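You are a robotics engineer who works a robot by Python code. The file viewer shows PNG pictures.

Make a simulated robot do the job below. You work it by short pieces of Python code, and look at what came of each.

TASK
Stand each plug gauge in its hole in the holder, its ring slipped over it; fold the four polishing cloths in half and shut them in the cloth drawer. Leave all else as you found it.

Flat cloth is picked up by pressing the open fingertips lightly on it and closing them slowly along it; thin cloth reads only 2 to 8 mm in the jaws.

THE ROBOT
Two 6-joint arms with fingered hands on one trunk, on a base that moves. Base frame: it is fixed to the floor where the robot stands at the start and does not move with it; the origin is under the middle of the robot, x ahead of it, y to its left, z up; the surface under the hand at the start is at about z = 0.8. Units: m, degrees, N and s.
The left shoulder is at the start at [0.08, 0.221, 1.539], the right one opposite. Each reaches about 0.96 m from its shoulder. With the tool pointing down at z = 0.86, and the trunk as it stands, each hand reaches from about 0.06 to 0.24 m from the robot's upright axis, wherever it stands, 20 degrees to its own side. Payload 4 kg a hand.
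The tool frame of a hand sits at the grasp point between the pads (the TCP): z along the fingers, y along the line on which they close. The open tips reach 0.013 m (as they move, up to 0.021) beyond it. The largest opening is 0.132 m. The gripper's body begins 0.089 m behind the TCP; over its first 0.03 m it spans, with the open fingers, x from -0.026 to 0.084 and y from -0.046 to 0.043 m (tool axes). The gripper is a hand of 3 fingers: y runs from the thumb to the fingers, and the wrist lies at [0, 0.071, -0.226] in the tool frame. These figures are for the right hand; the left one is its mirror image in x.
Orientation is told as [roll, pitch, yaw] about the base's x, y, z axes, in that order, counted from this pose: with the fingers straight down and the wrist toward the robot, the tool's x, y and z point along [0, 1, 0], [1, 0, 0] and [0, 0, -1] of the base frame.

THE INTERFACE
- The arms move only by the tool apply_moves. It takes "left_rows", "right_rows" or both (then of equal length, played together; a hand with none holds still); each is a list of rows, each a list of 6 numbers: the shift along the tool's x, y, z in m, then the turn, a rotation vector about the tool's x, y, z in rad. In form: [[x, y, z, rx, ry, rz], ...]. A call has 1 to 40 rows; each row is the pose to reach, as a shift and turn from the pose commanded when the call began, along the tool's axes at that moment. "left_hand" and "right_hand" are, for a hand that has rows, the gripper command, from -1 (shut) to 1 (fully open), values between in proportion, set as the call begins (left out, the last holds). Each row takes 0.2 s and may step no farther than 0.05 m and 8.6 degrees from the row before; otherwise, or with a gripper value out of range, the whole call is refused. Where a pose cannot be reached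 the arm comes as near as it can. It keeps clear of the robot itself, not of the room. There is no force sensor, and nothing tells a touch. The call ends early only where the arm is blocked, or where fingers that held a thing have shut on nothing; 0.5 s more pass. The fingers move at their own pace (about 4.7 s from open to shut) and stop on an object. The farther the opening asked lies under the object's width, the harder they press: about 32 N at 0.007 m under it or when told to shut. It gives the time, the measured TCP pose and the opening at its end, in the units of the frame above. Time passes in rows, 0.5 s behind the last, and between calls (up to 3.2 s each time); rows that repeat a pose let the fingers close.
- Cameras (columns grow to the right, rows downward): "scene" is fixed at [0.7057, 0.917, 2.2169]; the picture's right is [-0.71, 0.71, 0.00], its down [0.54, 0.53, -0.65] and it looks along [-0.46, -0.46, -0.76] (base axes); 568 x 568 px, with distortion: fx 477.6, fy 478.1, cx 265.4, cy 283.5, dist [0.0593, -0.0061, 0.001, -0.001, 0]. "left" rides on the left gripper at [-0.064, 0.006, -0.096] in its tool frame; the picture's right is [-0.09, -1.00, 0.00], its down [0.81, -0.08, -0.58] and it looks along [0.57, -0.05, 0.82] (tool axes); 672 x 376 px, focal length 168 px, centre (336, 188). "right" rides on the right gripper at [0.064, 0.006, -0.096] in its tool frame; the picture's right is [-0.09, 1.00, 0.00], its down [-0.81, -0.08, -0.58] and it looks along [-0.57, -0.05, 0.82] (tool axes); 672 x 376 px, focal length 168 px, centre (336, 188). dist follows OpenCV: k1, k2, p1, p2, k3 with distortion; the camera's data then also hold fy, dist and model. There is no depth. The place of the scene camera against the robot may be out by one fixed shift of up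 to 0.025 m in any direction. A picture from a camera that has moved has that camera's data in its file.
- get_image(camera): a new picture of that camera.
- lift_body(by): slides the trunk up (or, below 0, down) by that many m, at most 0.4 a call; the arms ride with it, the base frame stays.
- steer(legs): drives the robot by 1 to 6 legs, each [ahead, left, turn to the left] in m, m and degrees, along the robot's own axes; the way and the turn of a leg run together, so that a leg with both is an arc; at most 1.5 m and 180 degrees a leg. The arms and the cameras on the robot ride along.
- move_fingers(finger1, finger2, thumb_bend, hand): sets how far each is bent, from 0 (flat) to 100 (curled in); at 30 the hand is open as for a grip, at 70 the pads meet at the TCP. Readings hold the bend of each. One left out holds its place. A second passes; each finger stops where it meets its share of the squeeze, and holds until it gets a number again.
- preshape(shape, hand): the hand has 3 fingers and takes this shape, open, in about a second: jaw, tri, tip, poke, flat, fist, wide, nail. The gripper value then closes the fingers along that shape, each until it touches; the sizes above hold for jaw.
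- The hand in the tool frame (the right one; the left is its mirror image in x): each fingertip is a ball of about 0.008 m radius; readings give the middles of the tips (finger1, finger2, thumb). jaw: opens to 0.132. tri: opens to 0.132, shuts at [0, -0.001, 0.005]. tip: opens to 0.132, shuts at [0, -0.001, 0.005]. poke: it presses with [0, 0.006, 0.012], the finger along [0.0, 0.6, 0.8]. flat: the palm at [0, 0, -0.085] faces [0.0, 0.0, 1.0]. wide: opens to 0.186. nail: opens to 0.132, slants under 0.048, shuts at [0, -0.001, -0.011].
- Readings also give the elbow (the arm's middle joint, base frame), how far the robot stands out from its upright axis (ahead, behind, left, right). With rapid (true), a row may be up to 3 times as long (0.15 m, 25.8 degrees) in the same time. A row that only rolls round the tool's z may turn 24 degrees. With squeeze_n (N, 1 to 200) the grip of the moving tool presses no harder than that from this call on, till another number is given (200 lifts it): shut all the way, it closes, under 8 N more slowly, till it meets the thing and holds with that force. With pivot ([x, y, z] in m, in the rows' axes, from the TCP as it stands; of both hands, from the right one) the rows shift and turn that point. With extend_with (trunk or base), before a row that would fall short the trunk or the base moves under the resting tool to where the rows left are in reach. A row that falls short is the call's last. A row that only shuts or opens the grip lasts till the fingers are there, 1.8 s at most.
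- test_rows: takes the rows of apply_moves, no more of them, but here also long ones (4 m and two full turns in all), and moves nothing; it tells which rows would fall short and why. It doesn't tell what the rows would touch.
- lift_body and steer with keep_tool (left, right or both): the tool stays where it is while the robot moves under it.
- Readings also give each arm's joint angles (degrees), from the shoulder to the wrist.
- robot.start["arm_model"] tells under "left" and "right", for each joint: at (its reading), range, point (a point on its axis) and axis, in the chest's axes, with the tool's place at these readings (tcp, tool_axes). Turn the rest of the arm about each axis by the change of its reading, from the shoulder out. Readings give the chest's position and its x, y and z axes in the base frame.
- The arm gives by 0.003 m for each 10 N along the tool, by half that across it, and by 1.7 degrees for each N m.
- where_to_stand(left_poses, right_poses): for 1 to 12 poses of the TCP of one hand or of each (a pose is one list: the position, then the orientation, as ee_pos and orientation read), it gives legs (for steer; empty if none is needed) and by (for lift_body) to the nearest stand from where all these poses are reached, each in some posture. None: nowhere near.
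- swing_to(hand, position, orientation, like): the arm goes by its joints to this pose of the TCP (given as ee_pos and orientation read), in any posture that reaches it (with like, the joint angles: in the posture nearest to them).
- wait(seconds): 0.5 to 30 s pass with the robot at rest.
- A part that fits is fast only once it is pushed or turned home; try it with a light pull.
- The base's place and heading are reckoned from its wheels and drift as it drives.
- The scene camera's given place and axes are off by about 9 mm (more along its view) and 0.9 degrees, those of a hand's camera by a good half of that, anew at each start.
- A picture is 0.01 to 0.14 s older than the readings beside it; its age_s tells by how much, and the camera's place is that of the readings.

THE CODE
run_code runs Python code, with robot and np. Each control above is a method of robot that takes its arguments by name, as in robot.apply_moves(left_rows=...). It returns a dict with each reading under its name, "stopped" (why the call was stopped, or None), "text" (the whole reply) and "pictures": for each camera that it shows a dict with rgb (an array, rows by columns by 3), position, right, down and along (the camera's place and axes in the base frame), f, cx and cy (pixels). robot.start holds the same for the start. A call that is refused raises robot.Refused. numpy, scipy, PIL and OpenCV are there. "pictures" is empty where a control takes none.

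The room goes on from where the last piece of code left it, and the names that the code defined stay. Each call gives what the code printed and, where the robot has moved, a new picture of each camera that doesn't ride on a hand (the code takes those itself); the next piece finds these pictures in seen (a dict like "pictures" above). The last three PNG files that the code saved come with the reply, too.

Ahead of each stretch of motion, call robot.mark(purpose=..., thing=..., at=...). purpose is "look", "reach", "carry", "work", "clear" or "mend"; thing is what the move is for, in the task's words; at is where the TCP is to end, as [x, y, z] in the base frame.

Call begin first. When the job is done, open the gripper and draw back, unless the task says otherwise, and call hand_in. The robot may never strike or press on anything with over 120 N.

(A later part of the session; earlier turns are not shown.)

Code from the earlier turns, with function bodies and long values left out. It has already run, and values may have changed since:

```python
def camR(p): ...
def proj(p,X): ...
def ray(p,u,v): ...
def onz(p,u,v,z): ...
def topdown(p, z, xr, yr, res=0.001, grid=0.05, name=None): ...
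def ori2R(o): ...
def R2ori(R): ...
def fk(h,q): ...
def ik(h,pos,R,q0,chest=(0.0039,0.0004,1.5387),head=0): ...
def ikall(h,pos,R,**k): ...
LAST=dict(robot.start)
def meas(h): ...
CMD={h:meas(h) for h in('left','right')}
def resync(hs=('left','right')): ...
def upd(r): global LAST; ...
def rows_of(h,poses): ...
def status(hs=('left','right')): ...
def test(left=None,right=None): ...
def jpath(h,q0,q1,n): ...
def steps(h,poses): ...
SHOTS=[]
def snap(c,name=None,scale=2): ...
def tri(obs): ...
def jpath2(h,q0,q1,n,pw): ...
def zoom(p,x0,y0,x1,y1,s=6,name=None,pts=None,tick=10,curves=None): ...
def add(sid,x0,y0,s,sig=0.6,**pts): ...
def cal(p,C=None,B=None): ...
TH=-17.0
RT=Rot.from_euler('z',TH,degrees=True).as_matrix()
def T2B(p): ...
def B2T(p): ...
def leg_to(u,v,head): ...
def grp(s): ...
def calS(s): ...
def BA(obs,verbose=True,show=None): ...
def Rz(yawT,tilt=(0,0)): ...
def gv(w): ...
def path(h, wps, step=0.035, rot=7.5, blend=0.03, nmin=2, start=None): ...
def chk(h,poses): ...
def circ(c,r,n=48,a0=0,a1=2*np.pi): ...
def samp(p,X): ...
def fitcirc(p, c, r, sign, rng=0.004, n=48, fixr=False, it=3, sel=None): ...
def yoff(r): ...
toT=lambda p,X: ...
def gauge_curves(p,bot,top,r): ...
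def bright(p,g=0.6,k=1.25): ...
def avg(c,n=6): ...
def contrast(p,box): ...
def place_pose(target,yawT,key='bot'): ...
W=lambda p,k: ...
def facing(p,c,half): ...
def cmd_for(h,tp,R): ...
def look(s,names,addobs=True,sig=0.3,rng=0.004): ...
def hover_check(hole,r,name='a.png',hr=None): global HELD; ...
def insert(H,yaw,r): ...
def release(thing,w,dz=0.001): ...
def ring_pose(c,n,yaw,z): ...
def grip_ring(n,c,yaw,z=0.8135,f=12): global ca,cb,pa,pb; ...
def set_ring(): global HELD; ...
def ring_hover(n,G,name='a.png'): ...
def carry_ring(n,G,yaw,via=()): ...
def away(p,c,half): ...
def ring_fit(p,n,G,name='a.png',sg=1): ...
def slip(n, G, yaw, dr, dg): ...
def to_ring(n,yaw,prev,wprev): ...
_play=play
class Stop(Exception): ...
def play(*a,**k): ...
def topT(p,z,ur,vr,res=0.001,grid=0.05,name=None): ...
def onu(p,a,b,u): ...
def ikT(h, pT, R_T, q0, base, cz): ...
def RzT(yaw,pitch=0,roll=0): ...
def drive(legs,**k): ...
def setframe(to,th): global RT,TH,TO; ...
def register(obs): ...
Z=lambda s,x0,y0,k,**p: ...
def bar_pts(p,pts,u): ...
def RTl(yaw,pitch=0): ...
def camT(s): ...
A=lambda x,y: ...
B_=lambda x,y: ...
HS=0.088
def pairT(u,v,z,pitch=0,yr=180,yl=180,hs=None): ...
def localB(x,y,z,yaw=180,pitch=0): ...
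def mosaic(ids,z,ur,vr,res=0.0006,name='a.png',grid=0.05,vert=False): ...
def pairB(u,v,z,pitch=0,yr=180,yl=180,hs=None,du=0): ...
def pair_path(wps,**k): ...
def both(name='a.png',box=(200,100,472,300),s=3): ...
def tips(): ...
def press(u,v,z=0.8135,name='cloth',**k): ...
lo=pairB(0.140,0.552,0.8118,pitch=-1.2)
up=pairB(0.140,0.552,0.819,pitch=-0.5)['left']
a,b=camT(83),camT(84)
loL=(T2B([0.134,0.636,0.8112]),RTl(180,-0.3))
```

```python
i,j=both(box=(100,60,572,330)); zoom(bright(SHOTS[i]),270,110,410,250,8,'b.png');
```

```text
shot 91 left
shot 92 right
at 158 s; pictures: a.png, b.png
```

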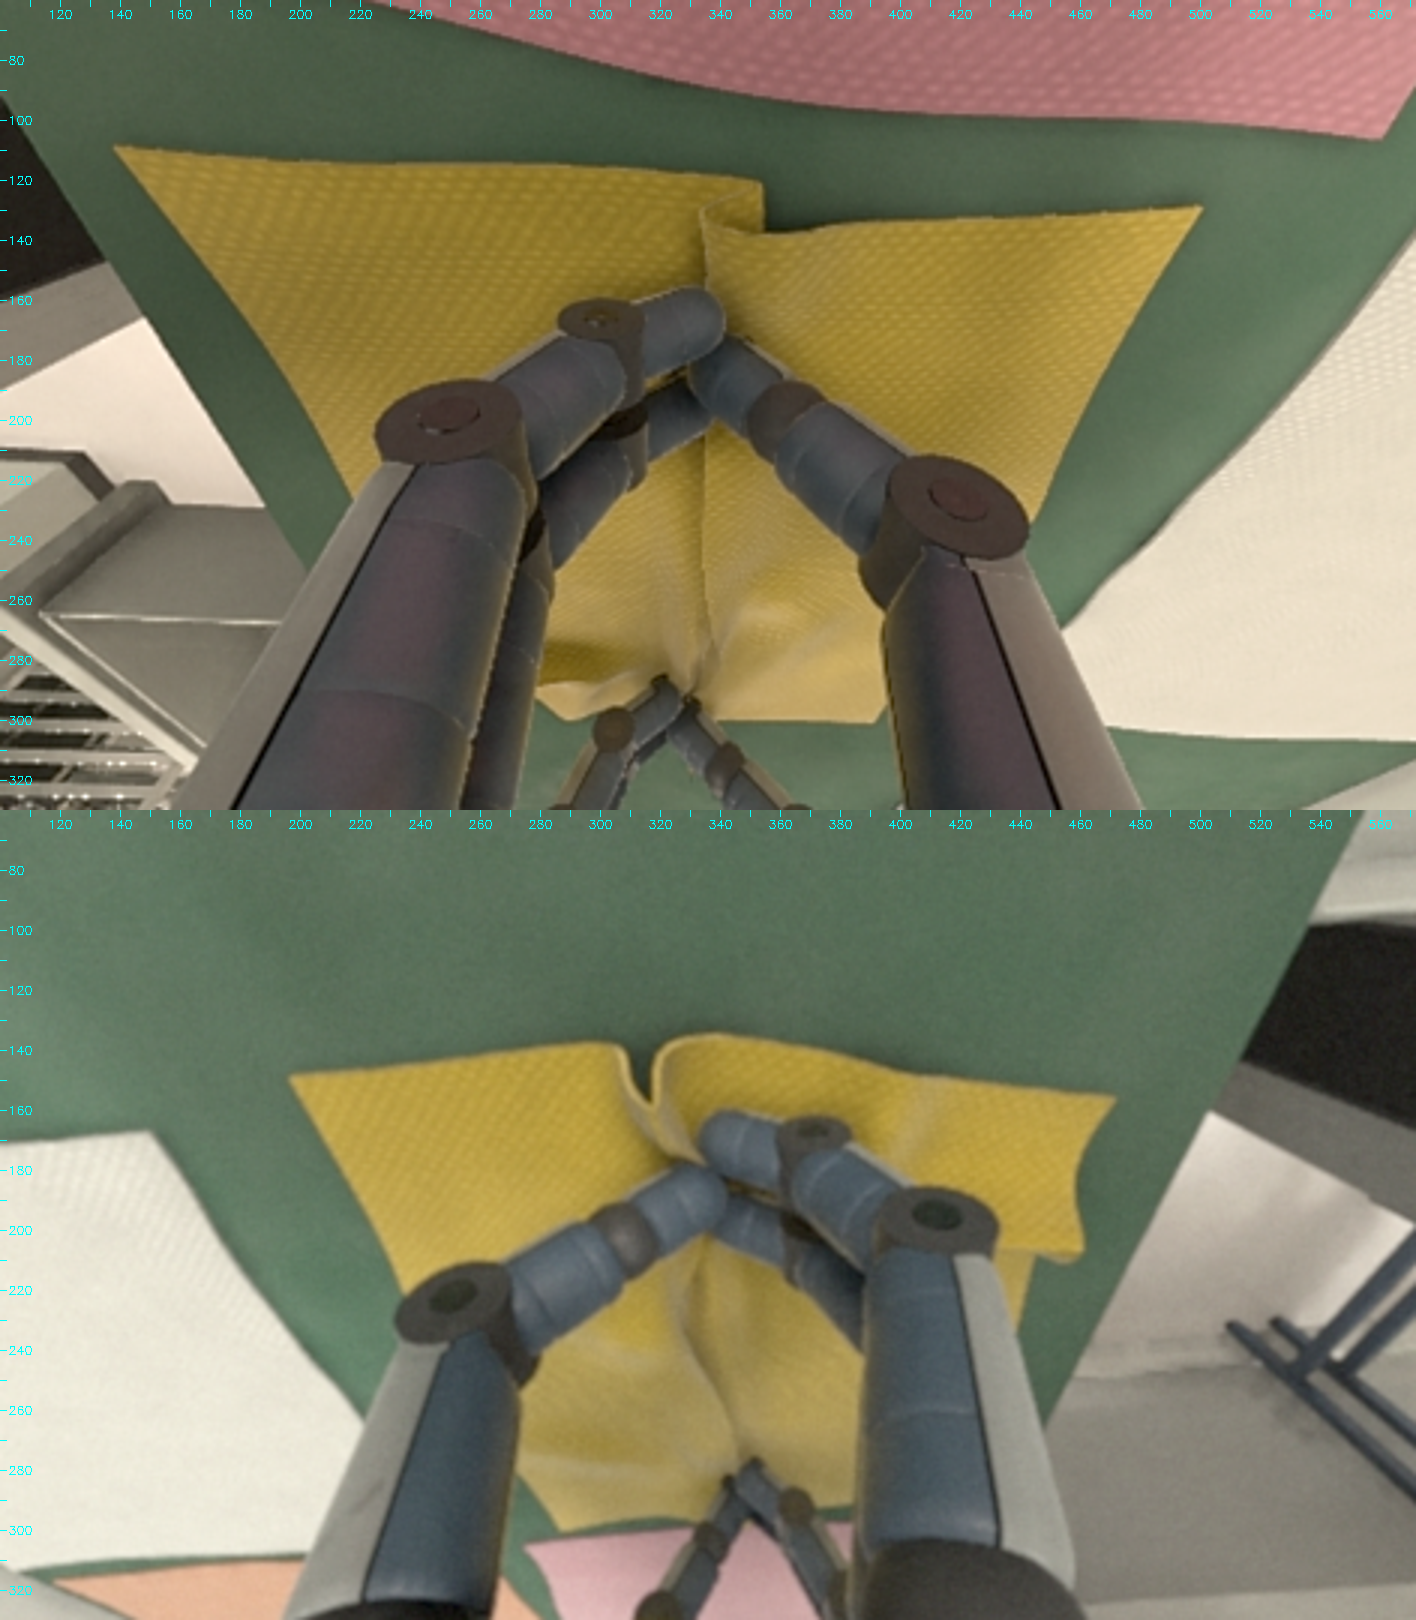

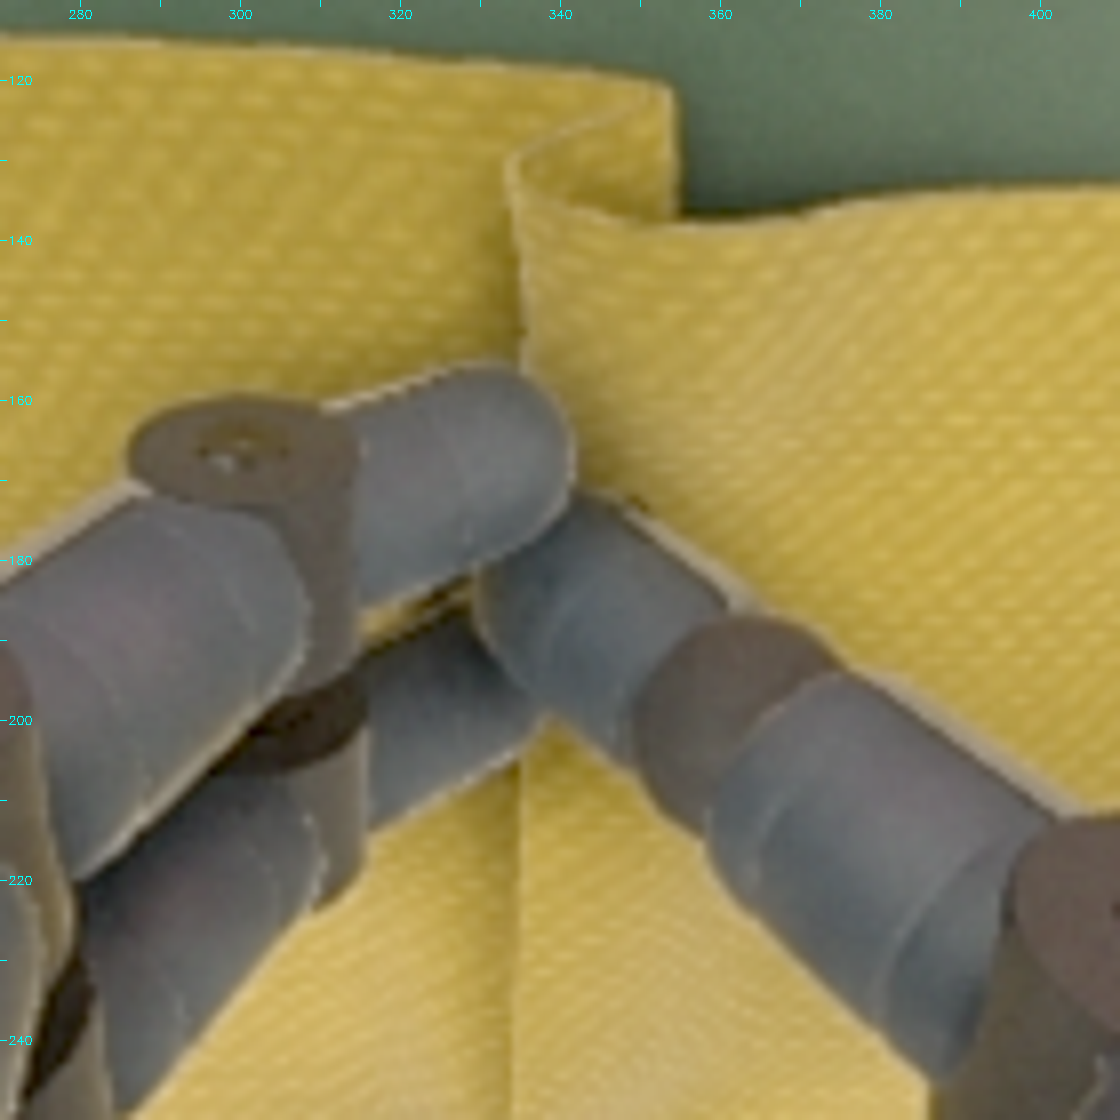

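```python
play=_play
def playx(*a,**k):
    r=_play(*a,**k)
    if r['stopped']: raise Stop(r['stopped'])
    return r
p0,R_=CMD['left']; R=RTl(180,0.7)
upL=(T2B([0.127,0.636,0.823]),R); loL=(T2B([0.124,0.636,0.8118]),R)
robot.mark(purpose='mend',thing='yellow polishing cloth',at=loL[0].tolist())
r=play(left=[(p0+[0,0,0.007],R_)],quiet=True)
if not r['stopped']:
    r=play(left=[upL]*6,lh=gv(0.05)); tips()
    i,j=both(box=(100,60,572,330))
```

```text
left pos [0.6588 0.4173 0.8214] ori [0.2, 0.5, 162.7] w 0.0493 err(mm) [-0.8  0.9 -1.6] q [-24.8, -8.4, 0.0, 113.0, -17.4, -67.8, -153.2]
t 160.4 stopped None base [0.206, 0.475, -18.4] chest [0.2088, 0.4741, 1.374]
L [[-0.0127, 0.033, 0.0049], [0.0121, 0.0322, 0.0049], [-0.0001, -0.0342, 0.0042]] R [[0.0122, 0.0132, 0.0042], [-0.0117, 0.0133, 0.0027], [-0.0004, 0.0015, -0.0014]]
shot 93 left
shot 94 right
at 160 s; pictures: scene, a.png
```

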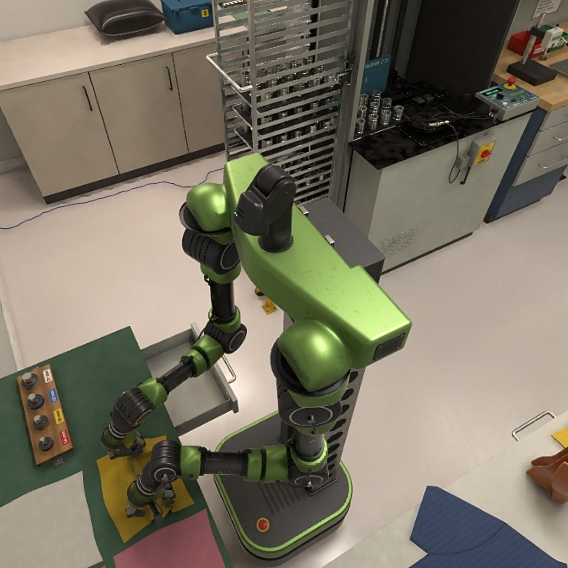

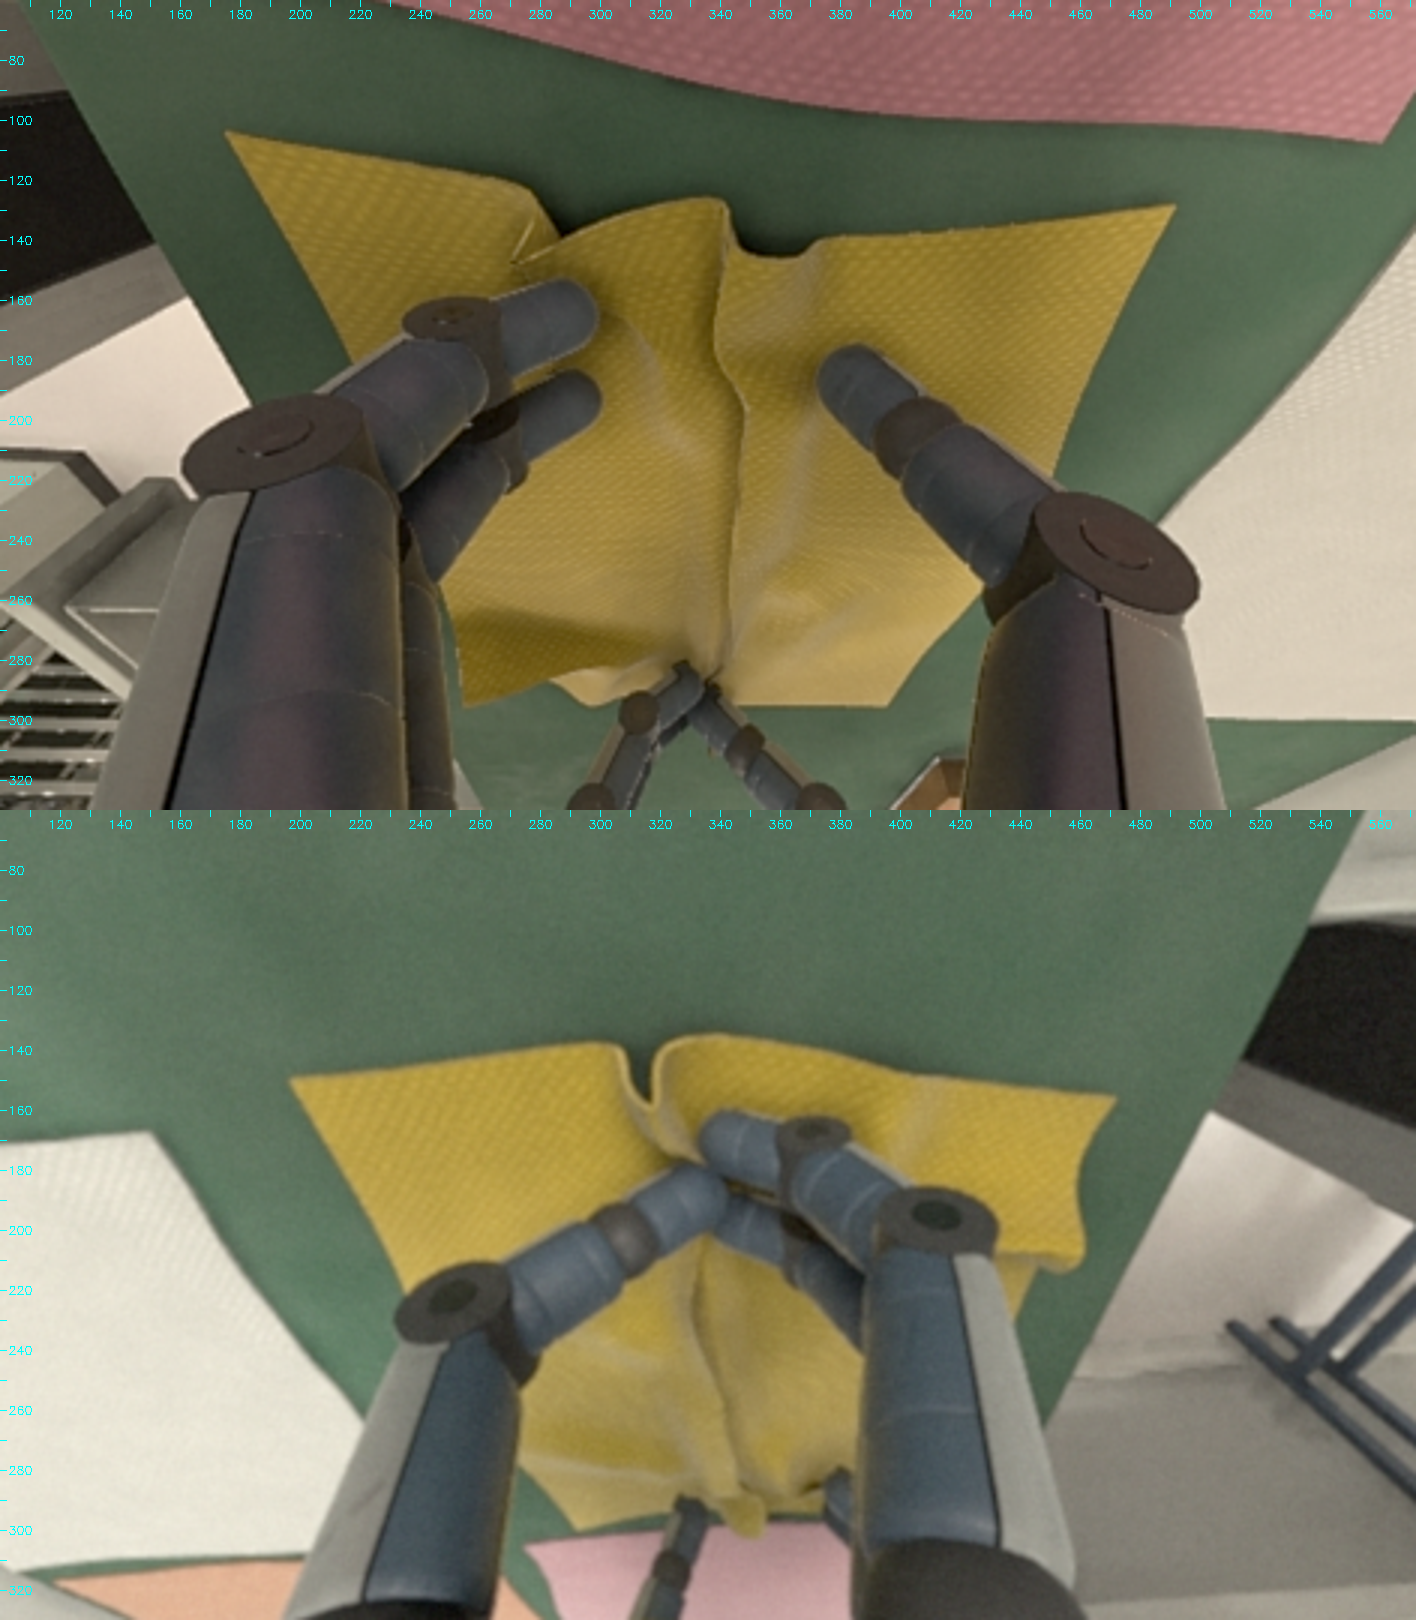

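```python
a=camT(93); print('left corners',onz(a,100+226/3,60+131/3,0.802),onz(a,100+1175/3,60+206/3,0.802),'ridge1',onz(a,100+513/3,60+262/3,0.815),'ridge2',onz(a,100+725/3,60+210/3,0.81),B2T(meas('left')[0]))
loL=(T2B([0.126,0.634,0.8135]),R)
play(left=[(loL[0]+[0,0,0.004],R),loL]); tips()
play(left=[loL]*2,lh=gv(0.022)); tips()
i,j=both(box=(100,60,572,330))
```

```text
left corners [0.0276 0.6752 0.802 ] [0.2233 0.6755 0.802 ] ridge1 [0.0841 0.6577 0.815 ] ridge2 [0.1258 0.6697 0.81  ] [0.1259 0.6366 0.8214]
left pos [0.6573 0.4151 0.8148] ori [0.1, 0.2, 162.7] w 0.0496 err(mm) [-0.8  0.3  1.3] q [-25.2, -8.3, 0.0, 111.7, -17.7, -67.2, -152.5]
t 161.4 stopped None base [0.206, 0.475, -18.4] chest [0.208, 0.4742, 1.3741]
L [[-0.0129, 0.0324, 0.0038], [0.0121, 0.0322, 0.0049], [-0.0001, -0.0342, 0.0042]] R [[0.0122, 0.0132, 0.0042], [-0.0117, 0.0133, 0.0027], [-0.0004, 0.0015, -0.0014]]
left pos [0.6575 0.4156 0.8132] ori [0.2, 0.6, 162.7] w 0.0124 err(mm) [-0.6  0.8 -0.3] q [-25.2, -8.5, 0.0, 111.7, -17.9, -66.5, -152.4]
t 162.9 stopped None base [0.206, 0.475, -18.4] chest [0.2083, 0.4742, 1.374]
L [[-0.0123, 0.0097, 0.002], [0.0118, 0.0089, 0.0034], [0.0001, -0.0055, -0.0004]] R [[0.0122, 0.0132, 0.0042], [-0.0117, 0.0133, 0.0027], [-0.0004, 0.0015, -0.0014]]
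shot 95 left
shot 96 right
at 163 s; pictures: scene, a.png
```

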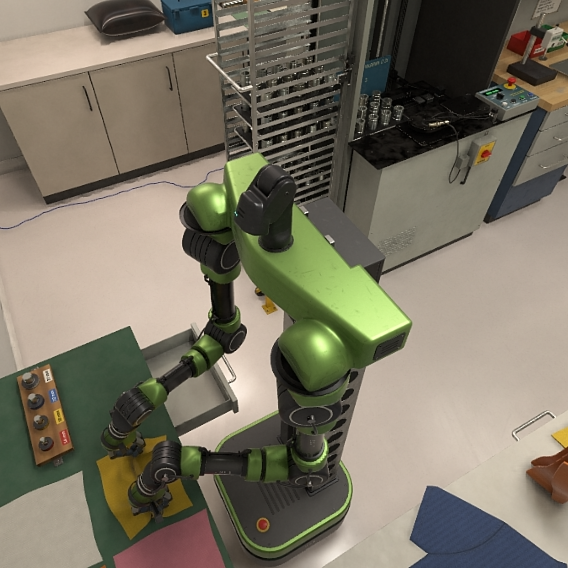

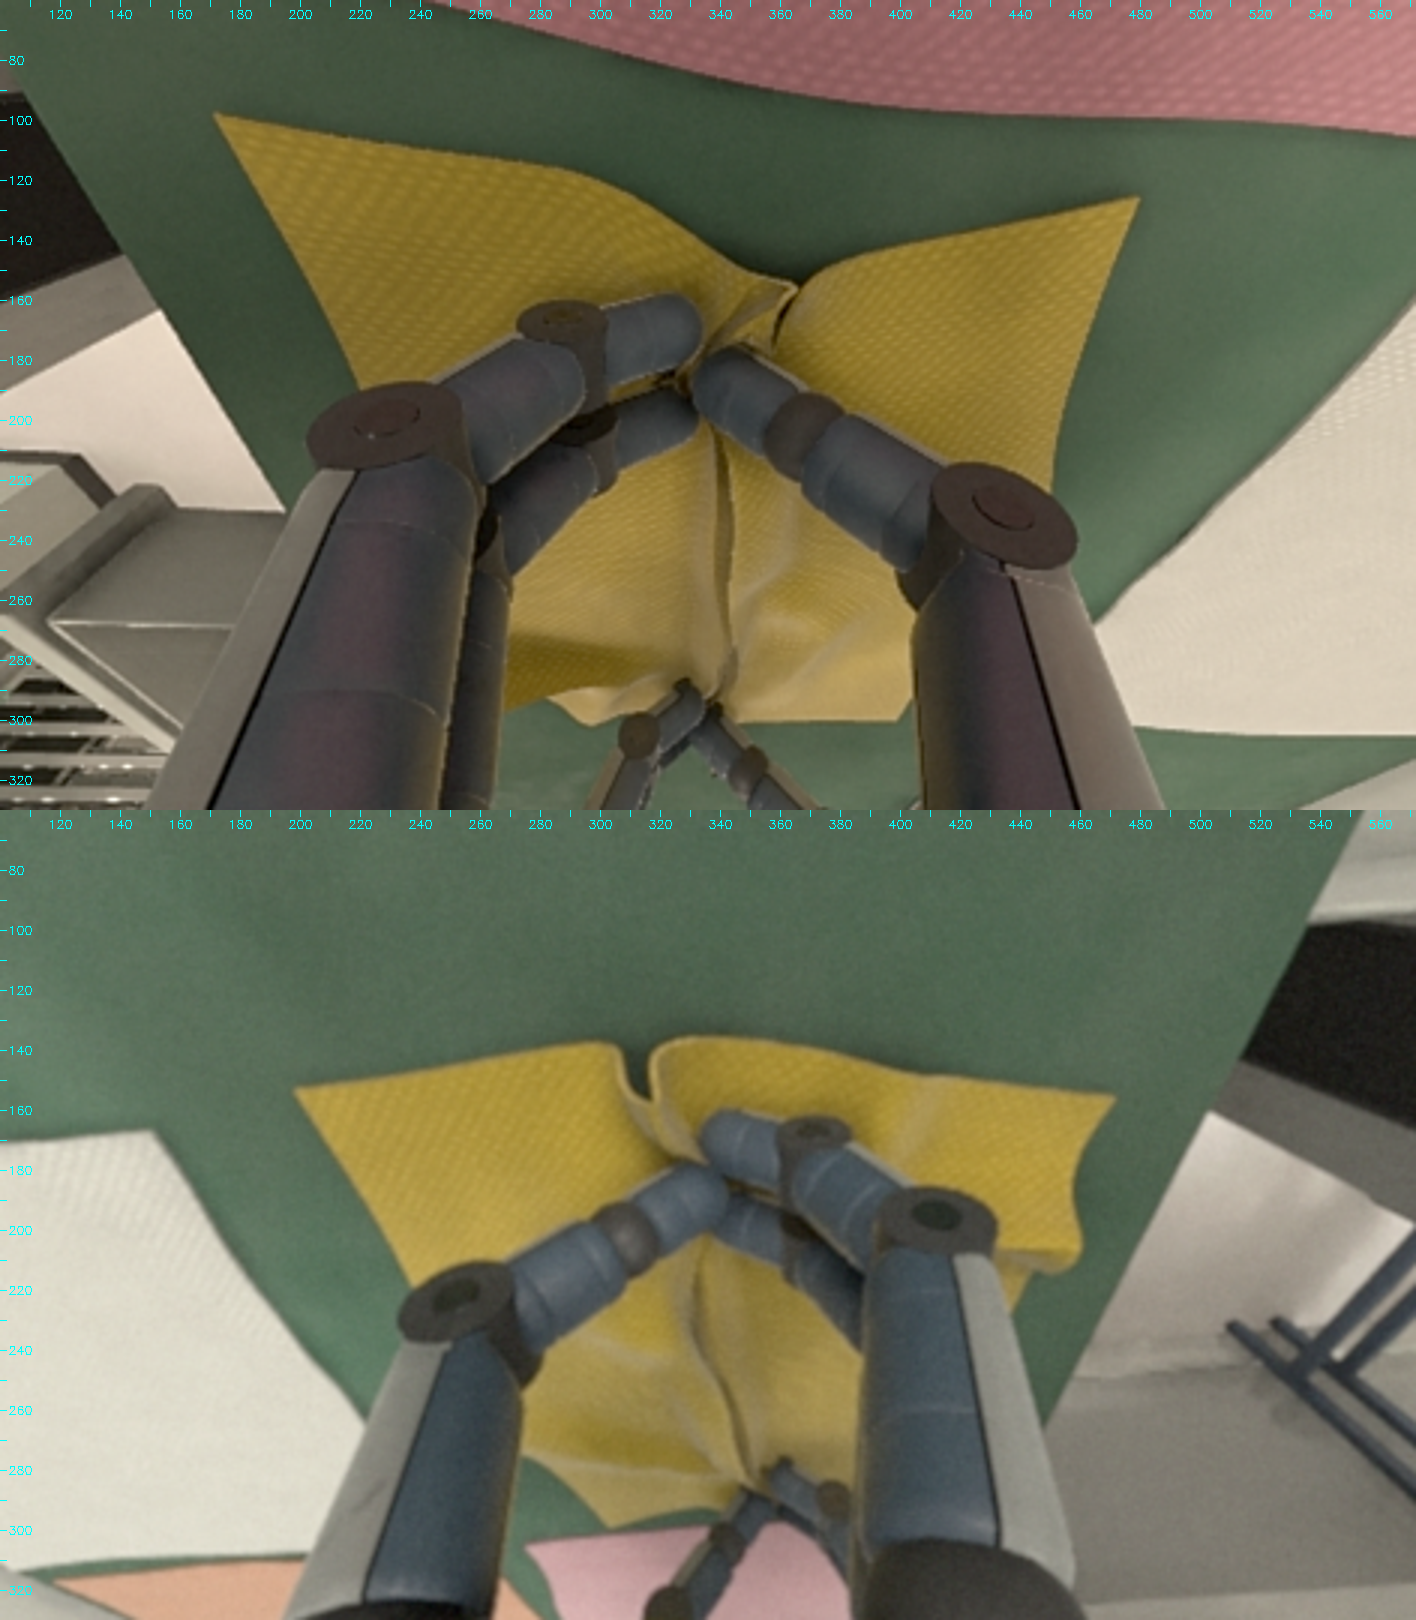

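```python
robot.mark(purpose='work',thing='yellow polishing cloth',at=(CMD['right'][0]+[0,0,0.14]).tolist())
def lifts(h,dzs): p0,R_=CMD[h]; return [(p0+[0,0,d],R_) for d in dzs]
dz=(0,0,0.004,0.012,0.024,0.036,0.044)
play(lifts('left',dz),lifts('right',dz),lh=-1); tips()
i,j=both(box=(100,40,572,330))
```

```text
left pos [0.6574 0.415  0.8555] ori [0.2, 0.5, 162.6] w 0.0093 err(mm) [-0.7  0.2 -2. ] q [-25.3, -7.4, 0.0, 117.8, -17.1, -73.5, -154.6]
right pos [0.6211 0.2483 0.8584] ori [-0.1, -1.1, 162.7] w 0.0071 err(mm) [ 0.3 -0.   2.6] q [-22.7, -4.3, 0.0, 115.6, -14.0, -74.8, -158.8]
t 165.2 stopped None base [0.206, 0.475, -18.4] chest [0.2092, 0.4739, 1.3739]
L [[-0.0121, 0.0071, 0.0017], [0.0119, 0.0076, 0.0023], [0.0001, -0.0055, -0.0004]] R [[0.0127, 0.0125, 0.0042], [-0.0121, 0.0121, 0.0033], [0.0, 0.0031, -0.0027]]
shot 97 left
shot 98 right
at 165 s; pictures: scene, a.png
```

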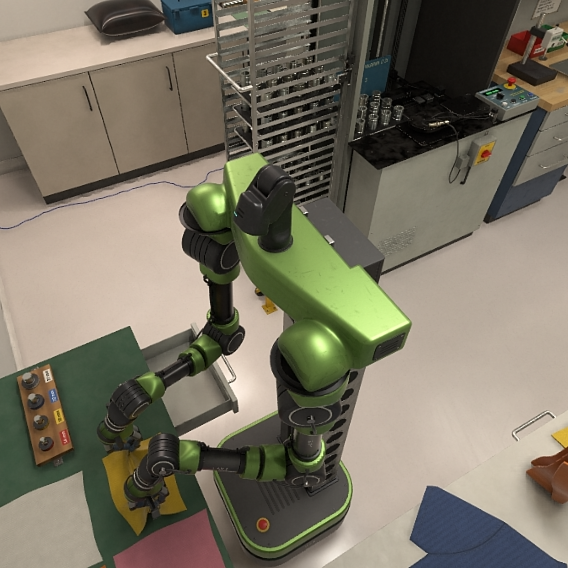

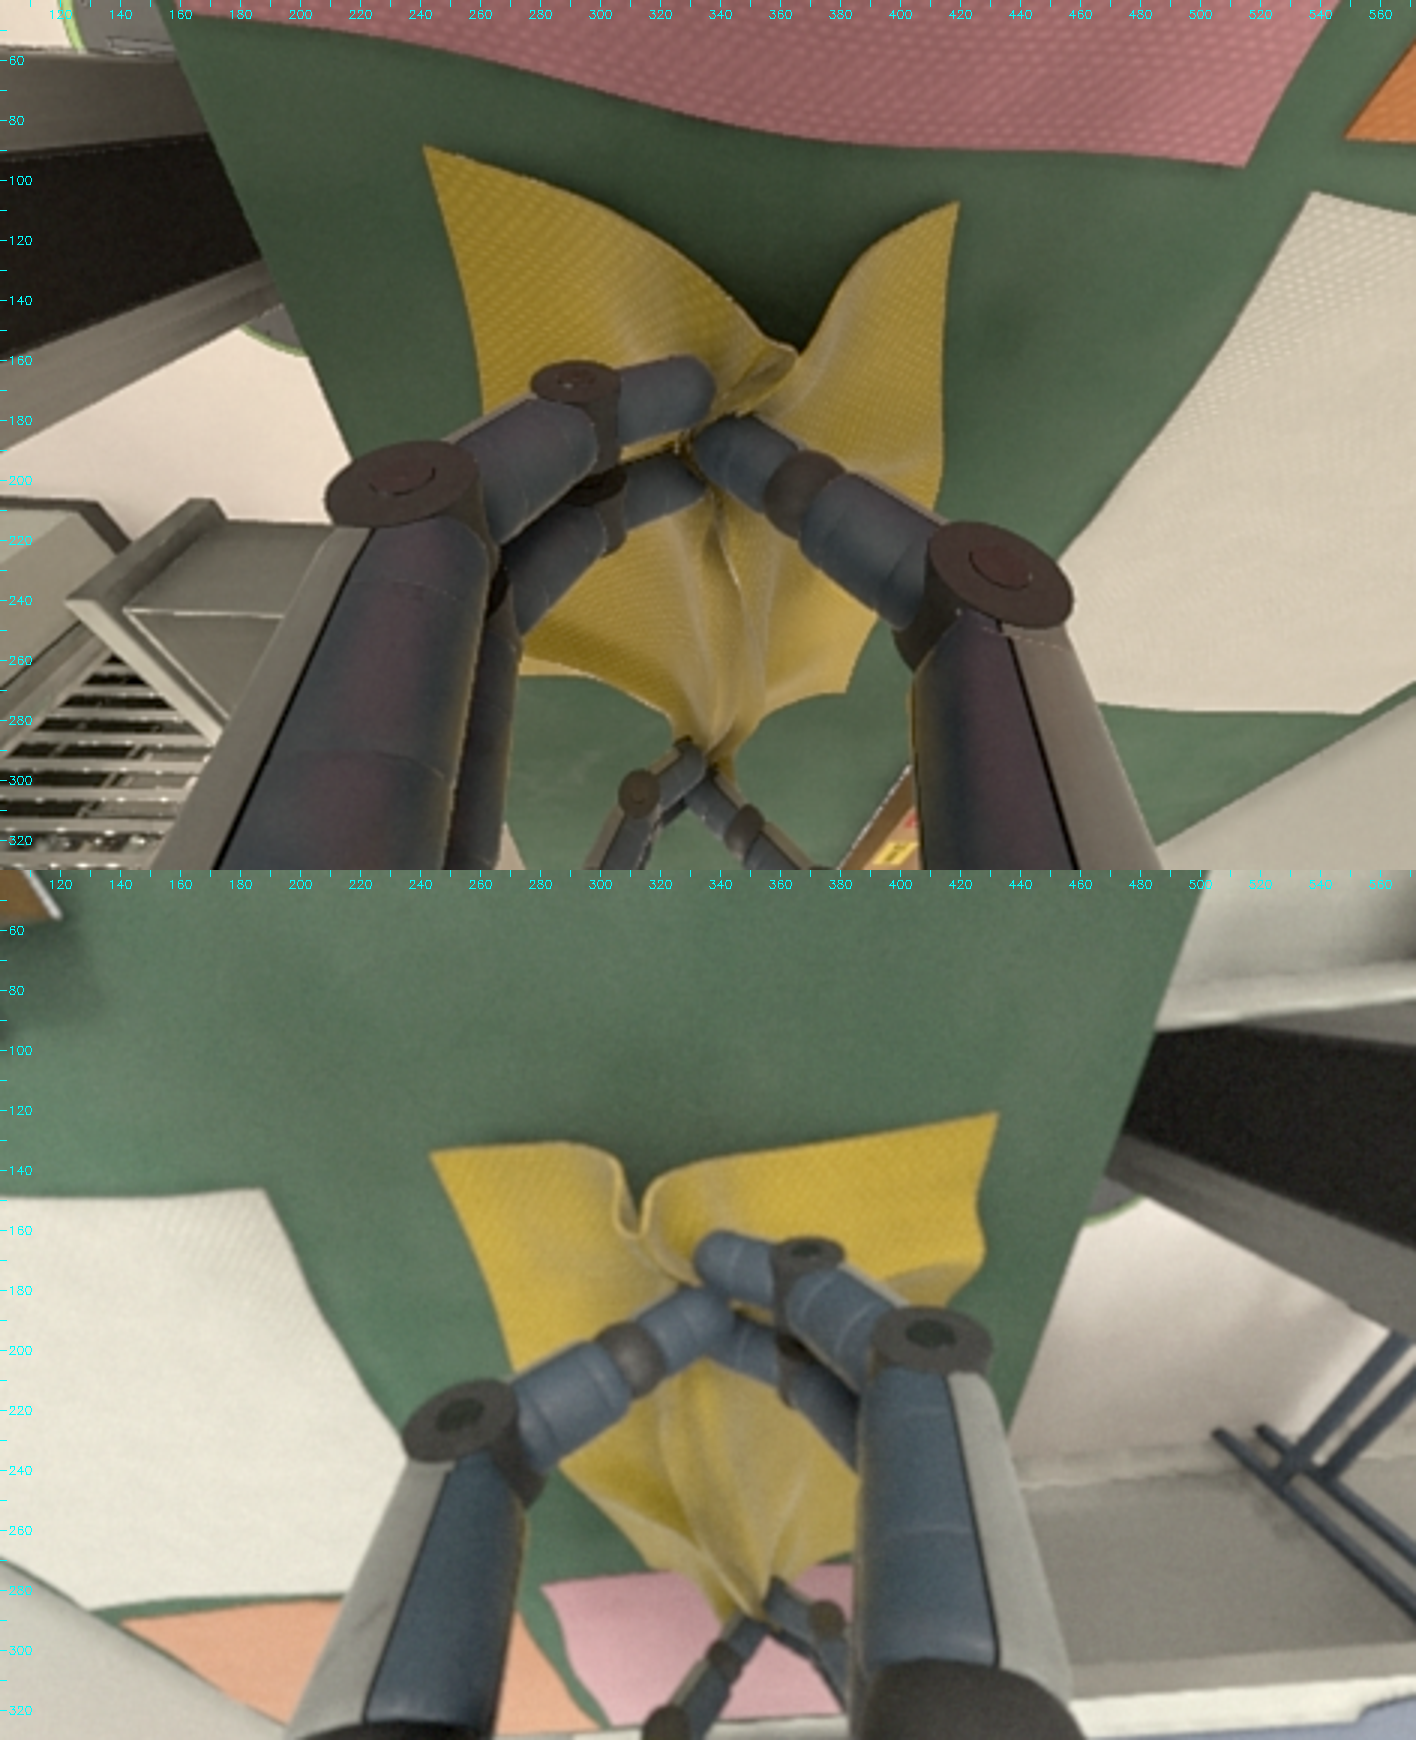

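```python
resync()
hi=pairB(0.136,0.551,0.95,hs=0.0875); hi['right']=(hi['right'][0]+RT@[0.006,0,0],hi['right'][1])
pl,pr=pair_path([hi],step=0.02)
play(pl,pr); tips()
i,j=both(box=(150,40,522,340)); sc=snap('scene'); zoom(sc,70,400,220,560,6,'b.png');
```

```text
left pos [0.6683 0.4164 0.9496] ori [0.0, 0.2, 162.6] w 0.0093 err(mm) [-0.7  0.3 -0.4] q [-23.9, -0.2, 0.0, 127.5, -15.5, -89.7, -160.7]
right pos [0.622  0.2467 0.9505] ori [-0.3, 0.1, 162.7] w 0.0065 err(mm) [-0.6 -0.5  0.5] q [-22.7, 0.8, 0.0, 126.5, -13.8, -89.2, -162.5]
t 167.0 stopped None base [0.206, 0.475, -18.4] chest [0.2093, 0.4738, 1.3739]
L [[-0.0121, 0.0071, 0.0017], [0.0119, 0.0076, 0.0023], [0.0001, -0.0055, -0.0004]] R [[0.0127, 0.0125, 0.0042], [-0.0123, 0.0105, 0.0027], [0.0, 0.0031, -0.0027]]
shot 99 left
shot 100 right
shot 101 scene
at 168 s; pictures: scene, a.png, b.png
```

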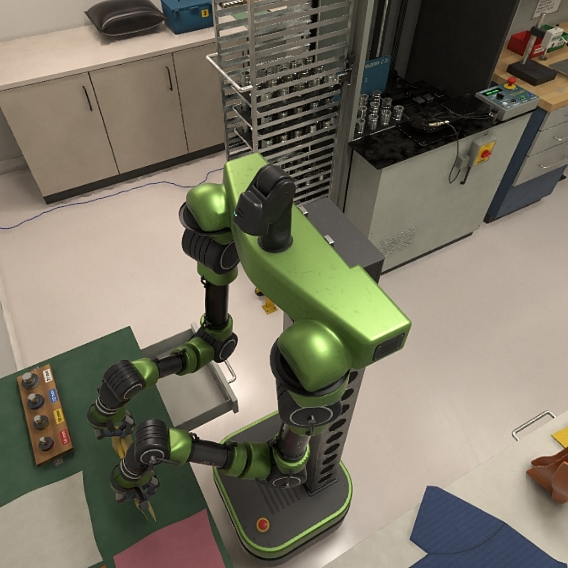

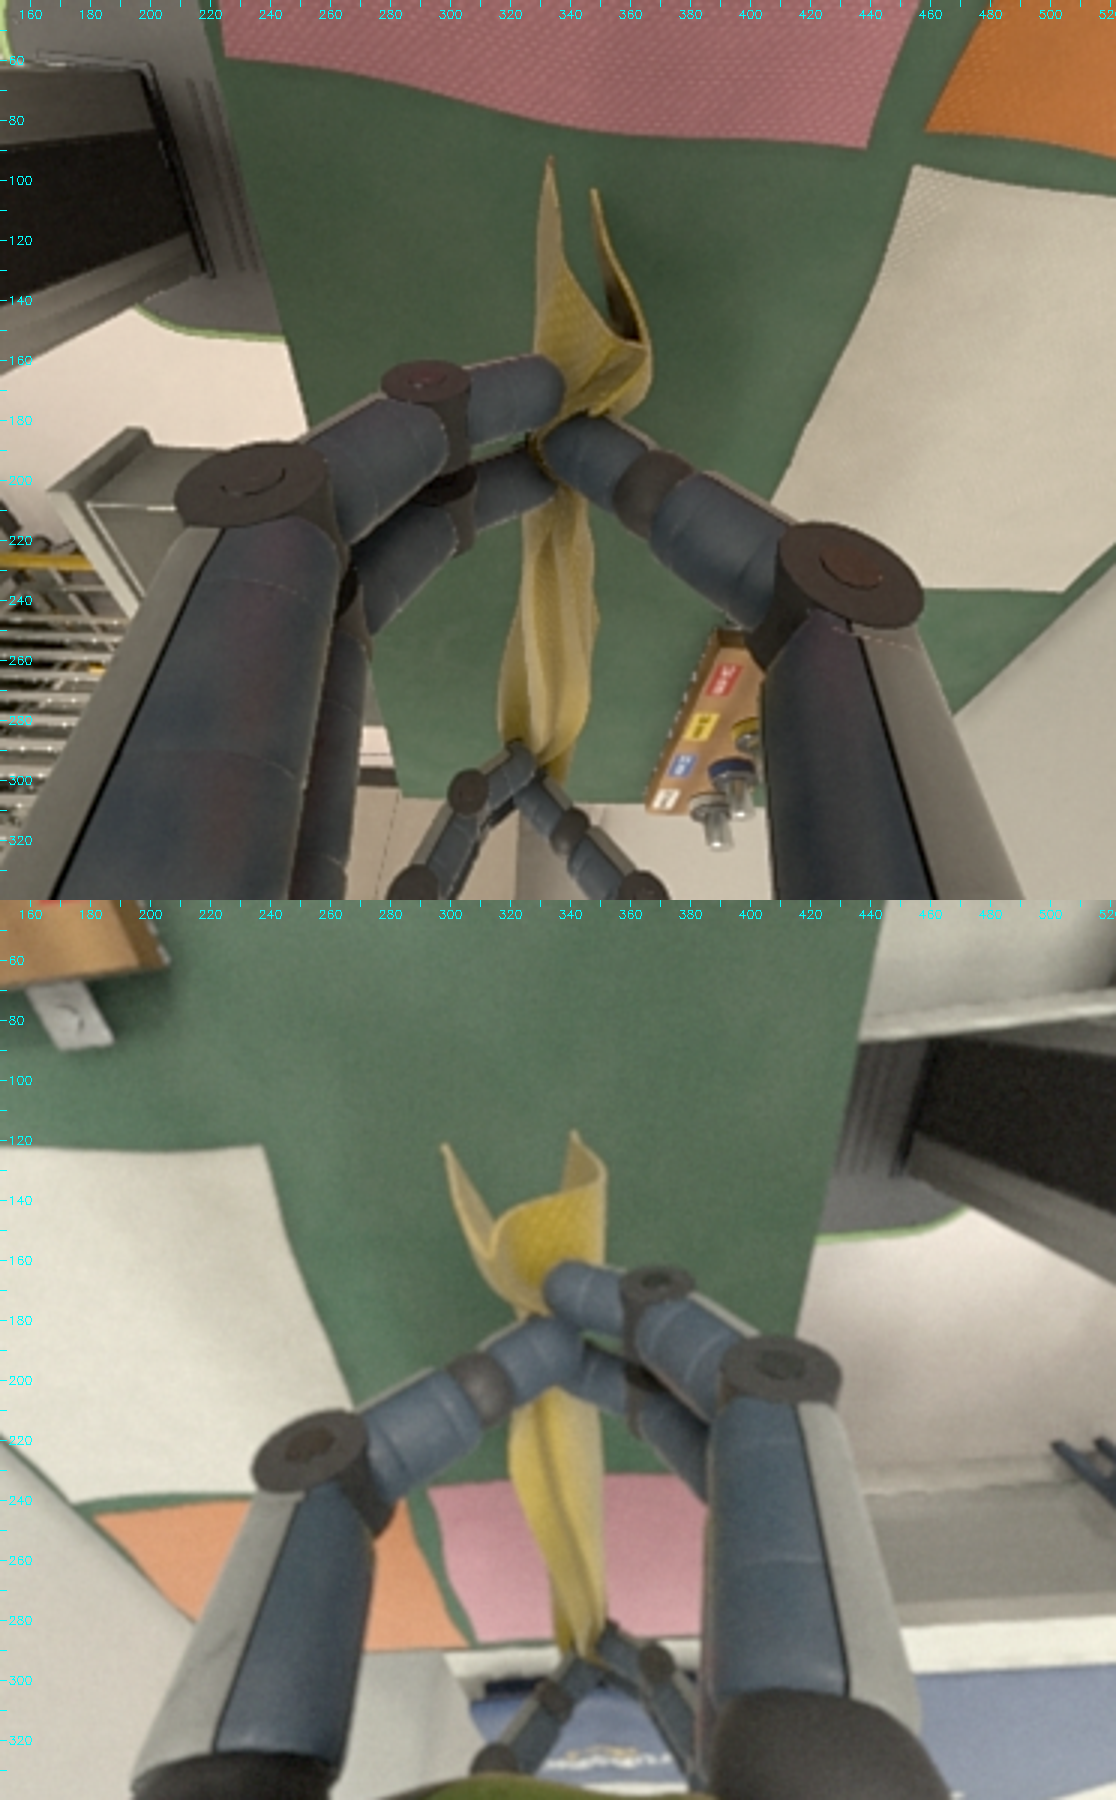

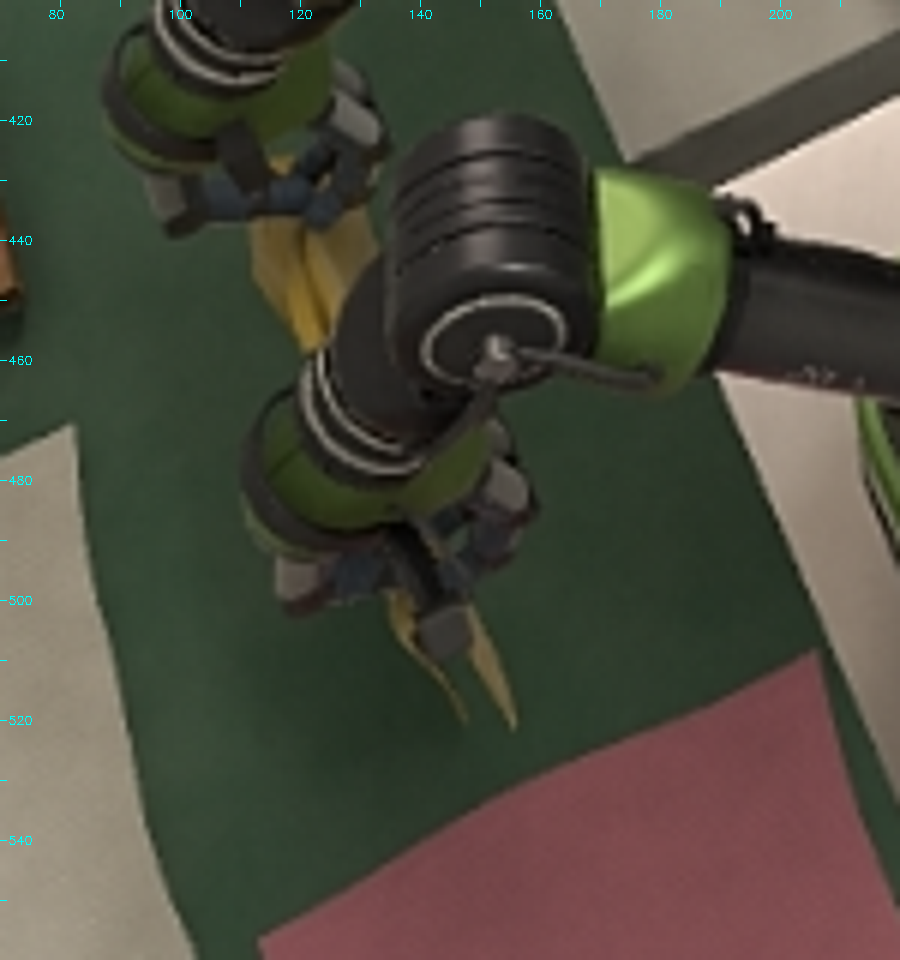

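```python
a,s=camT(99),camT(101)
print(tri([(a,333.7,92),(s,155.8,521.5)])); print(tri([(a,348,102.5),(s,147.8,520.3)]))
print(B2T(meas('left')[0]))
for z in(0.82,0.835,0.85): print(z,onz(a,333.7,92,z),onz(a,348,102.5,z),onz(camT(100),341.5,116.5,z),onz(camT(100),298,121,z))
robot.mark(purpose='carry',thing='yellow polishing cloth',at=T2B([-0.09,0.26-HS,0.72]).tolist())
drive([leg_to(-0.59,0.268,TH-1)])
i,j=both(box=(130,20,542,340)); print(B2T(meas('left')[0]),B2T(meas('right')[0]))
mosaic([i,j],0.767,(-0.3,0.1),(0.03,0.5),0.0007,'b.png')
```

```text
(array([0.1295, 0.6838, 0.862 ]), [[0.6, -0.1], [0.2, -0.2]])
(array([0.1433, 0.6792, 0.8852]), [[2.3, 0.2], [0.8, -0.4]])
[0.1353 0.6386 0.9496]
0.82 [0.129  0.6795 0.82  ] [0.1466 0.6701 0.82  ] [0.1244 0.4402 0.82  ] [0.182  0.4399 0.82  ]
0.835 [0.129 0.681 0.835] [0.1454 0.6722 0.835 ] [0.1247 0.4369 0.835 ] [0.1785 0.4367 0.835 ]
0.85 [0.129  0.6825 0.85  ] [0.1442 0.6743 0.85  ] [0.1249 0.4337 0.85  ] [0.1751 0.4334 0.85  ]
left pos [0.3303 0.2162 0.9488] ori [-0.2, 0.1, 163.1] w 0.0093 err(mm) [0. 0. 0.] q [-24.0, 0.0, 0.0, 127.3, -15.8, -89.7, -160.8]
right pos [0.2848 0.0461 0.9499] ori [-0.2, 0.0, 163.0] w 0.0065 err(mm) [0. 0. 0.] q [-22.6, 0.9, 0.0, 126.4, -13.8, -89.2, -162.5]
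t 170.5 stopped None base [-0.1332, 0.2711, -17.6] chest [-0.1293, 0.2711, 1.3739]
base T [-0.5866  0.2611  0.    ] -0.26613323333211625
shot 102 left
shot 103 right
[-0.1278  0.3468  0.9488] [-0.1205  0.1709  0.9499]
at 171 s; pictures: scene, a.png, b.png
```

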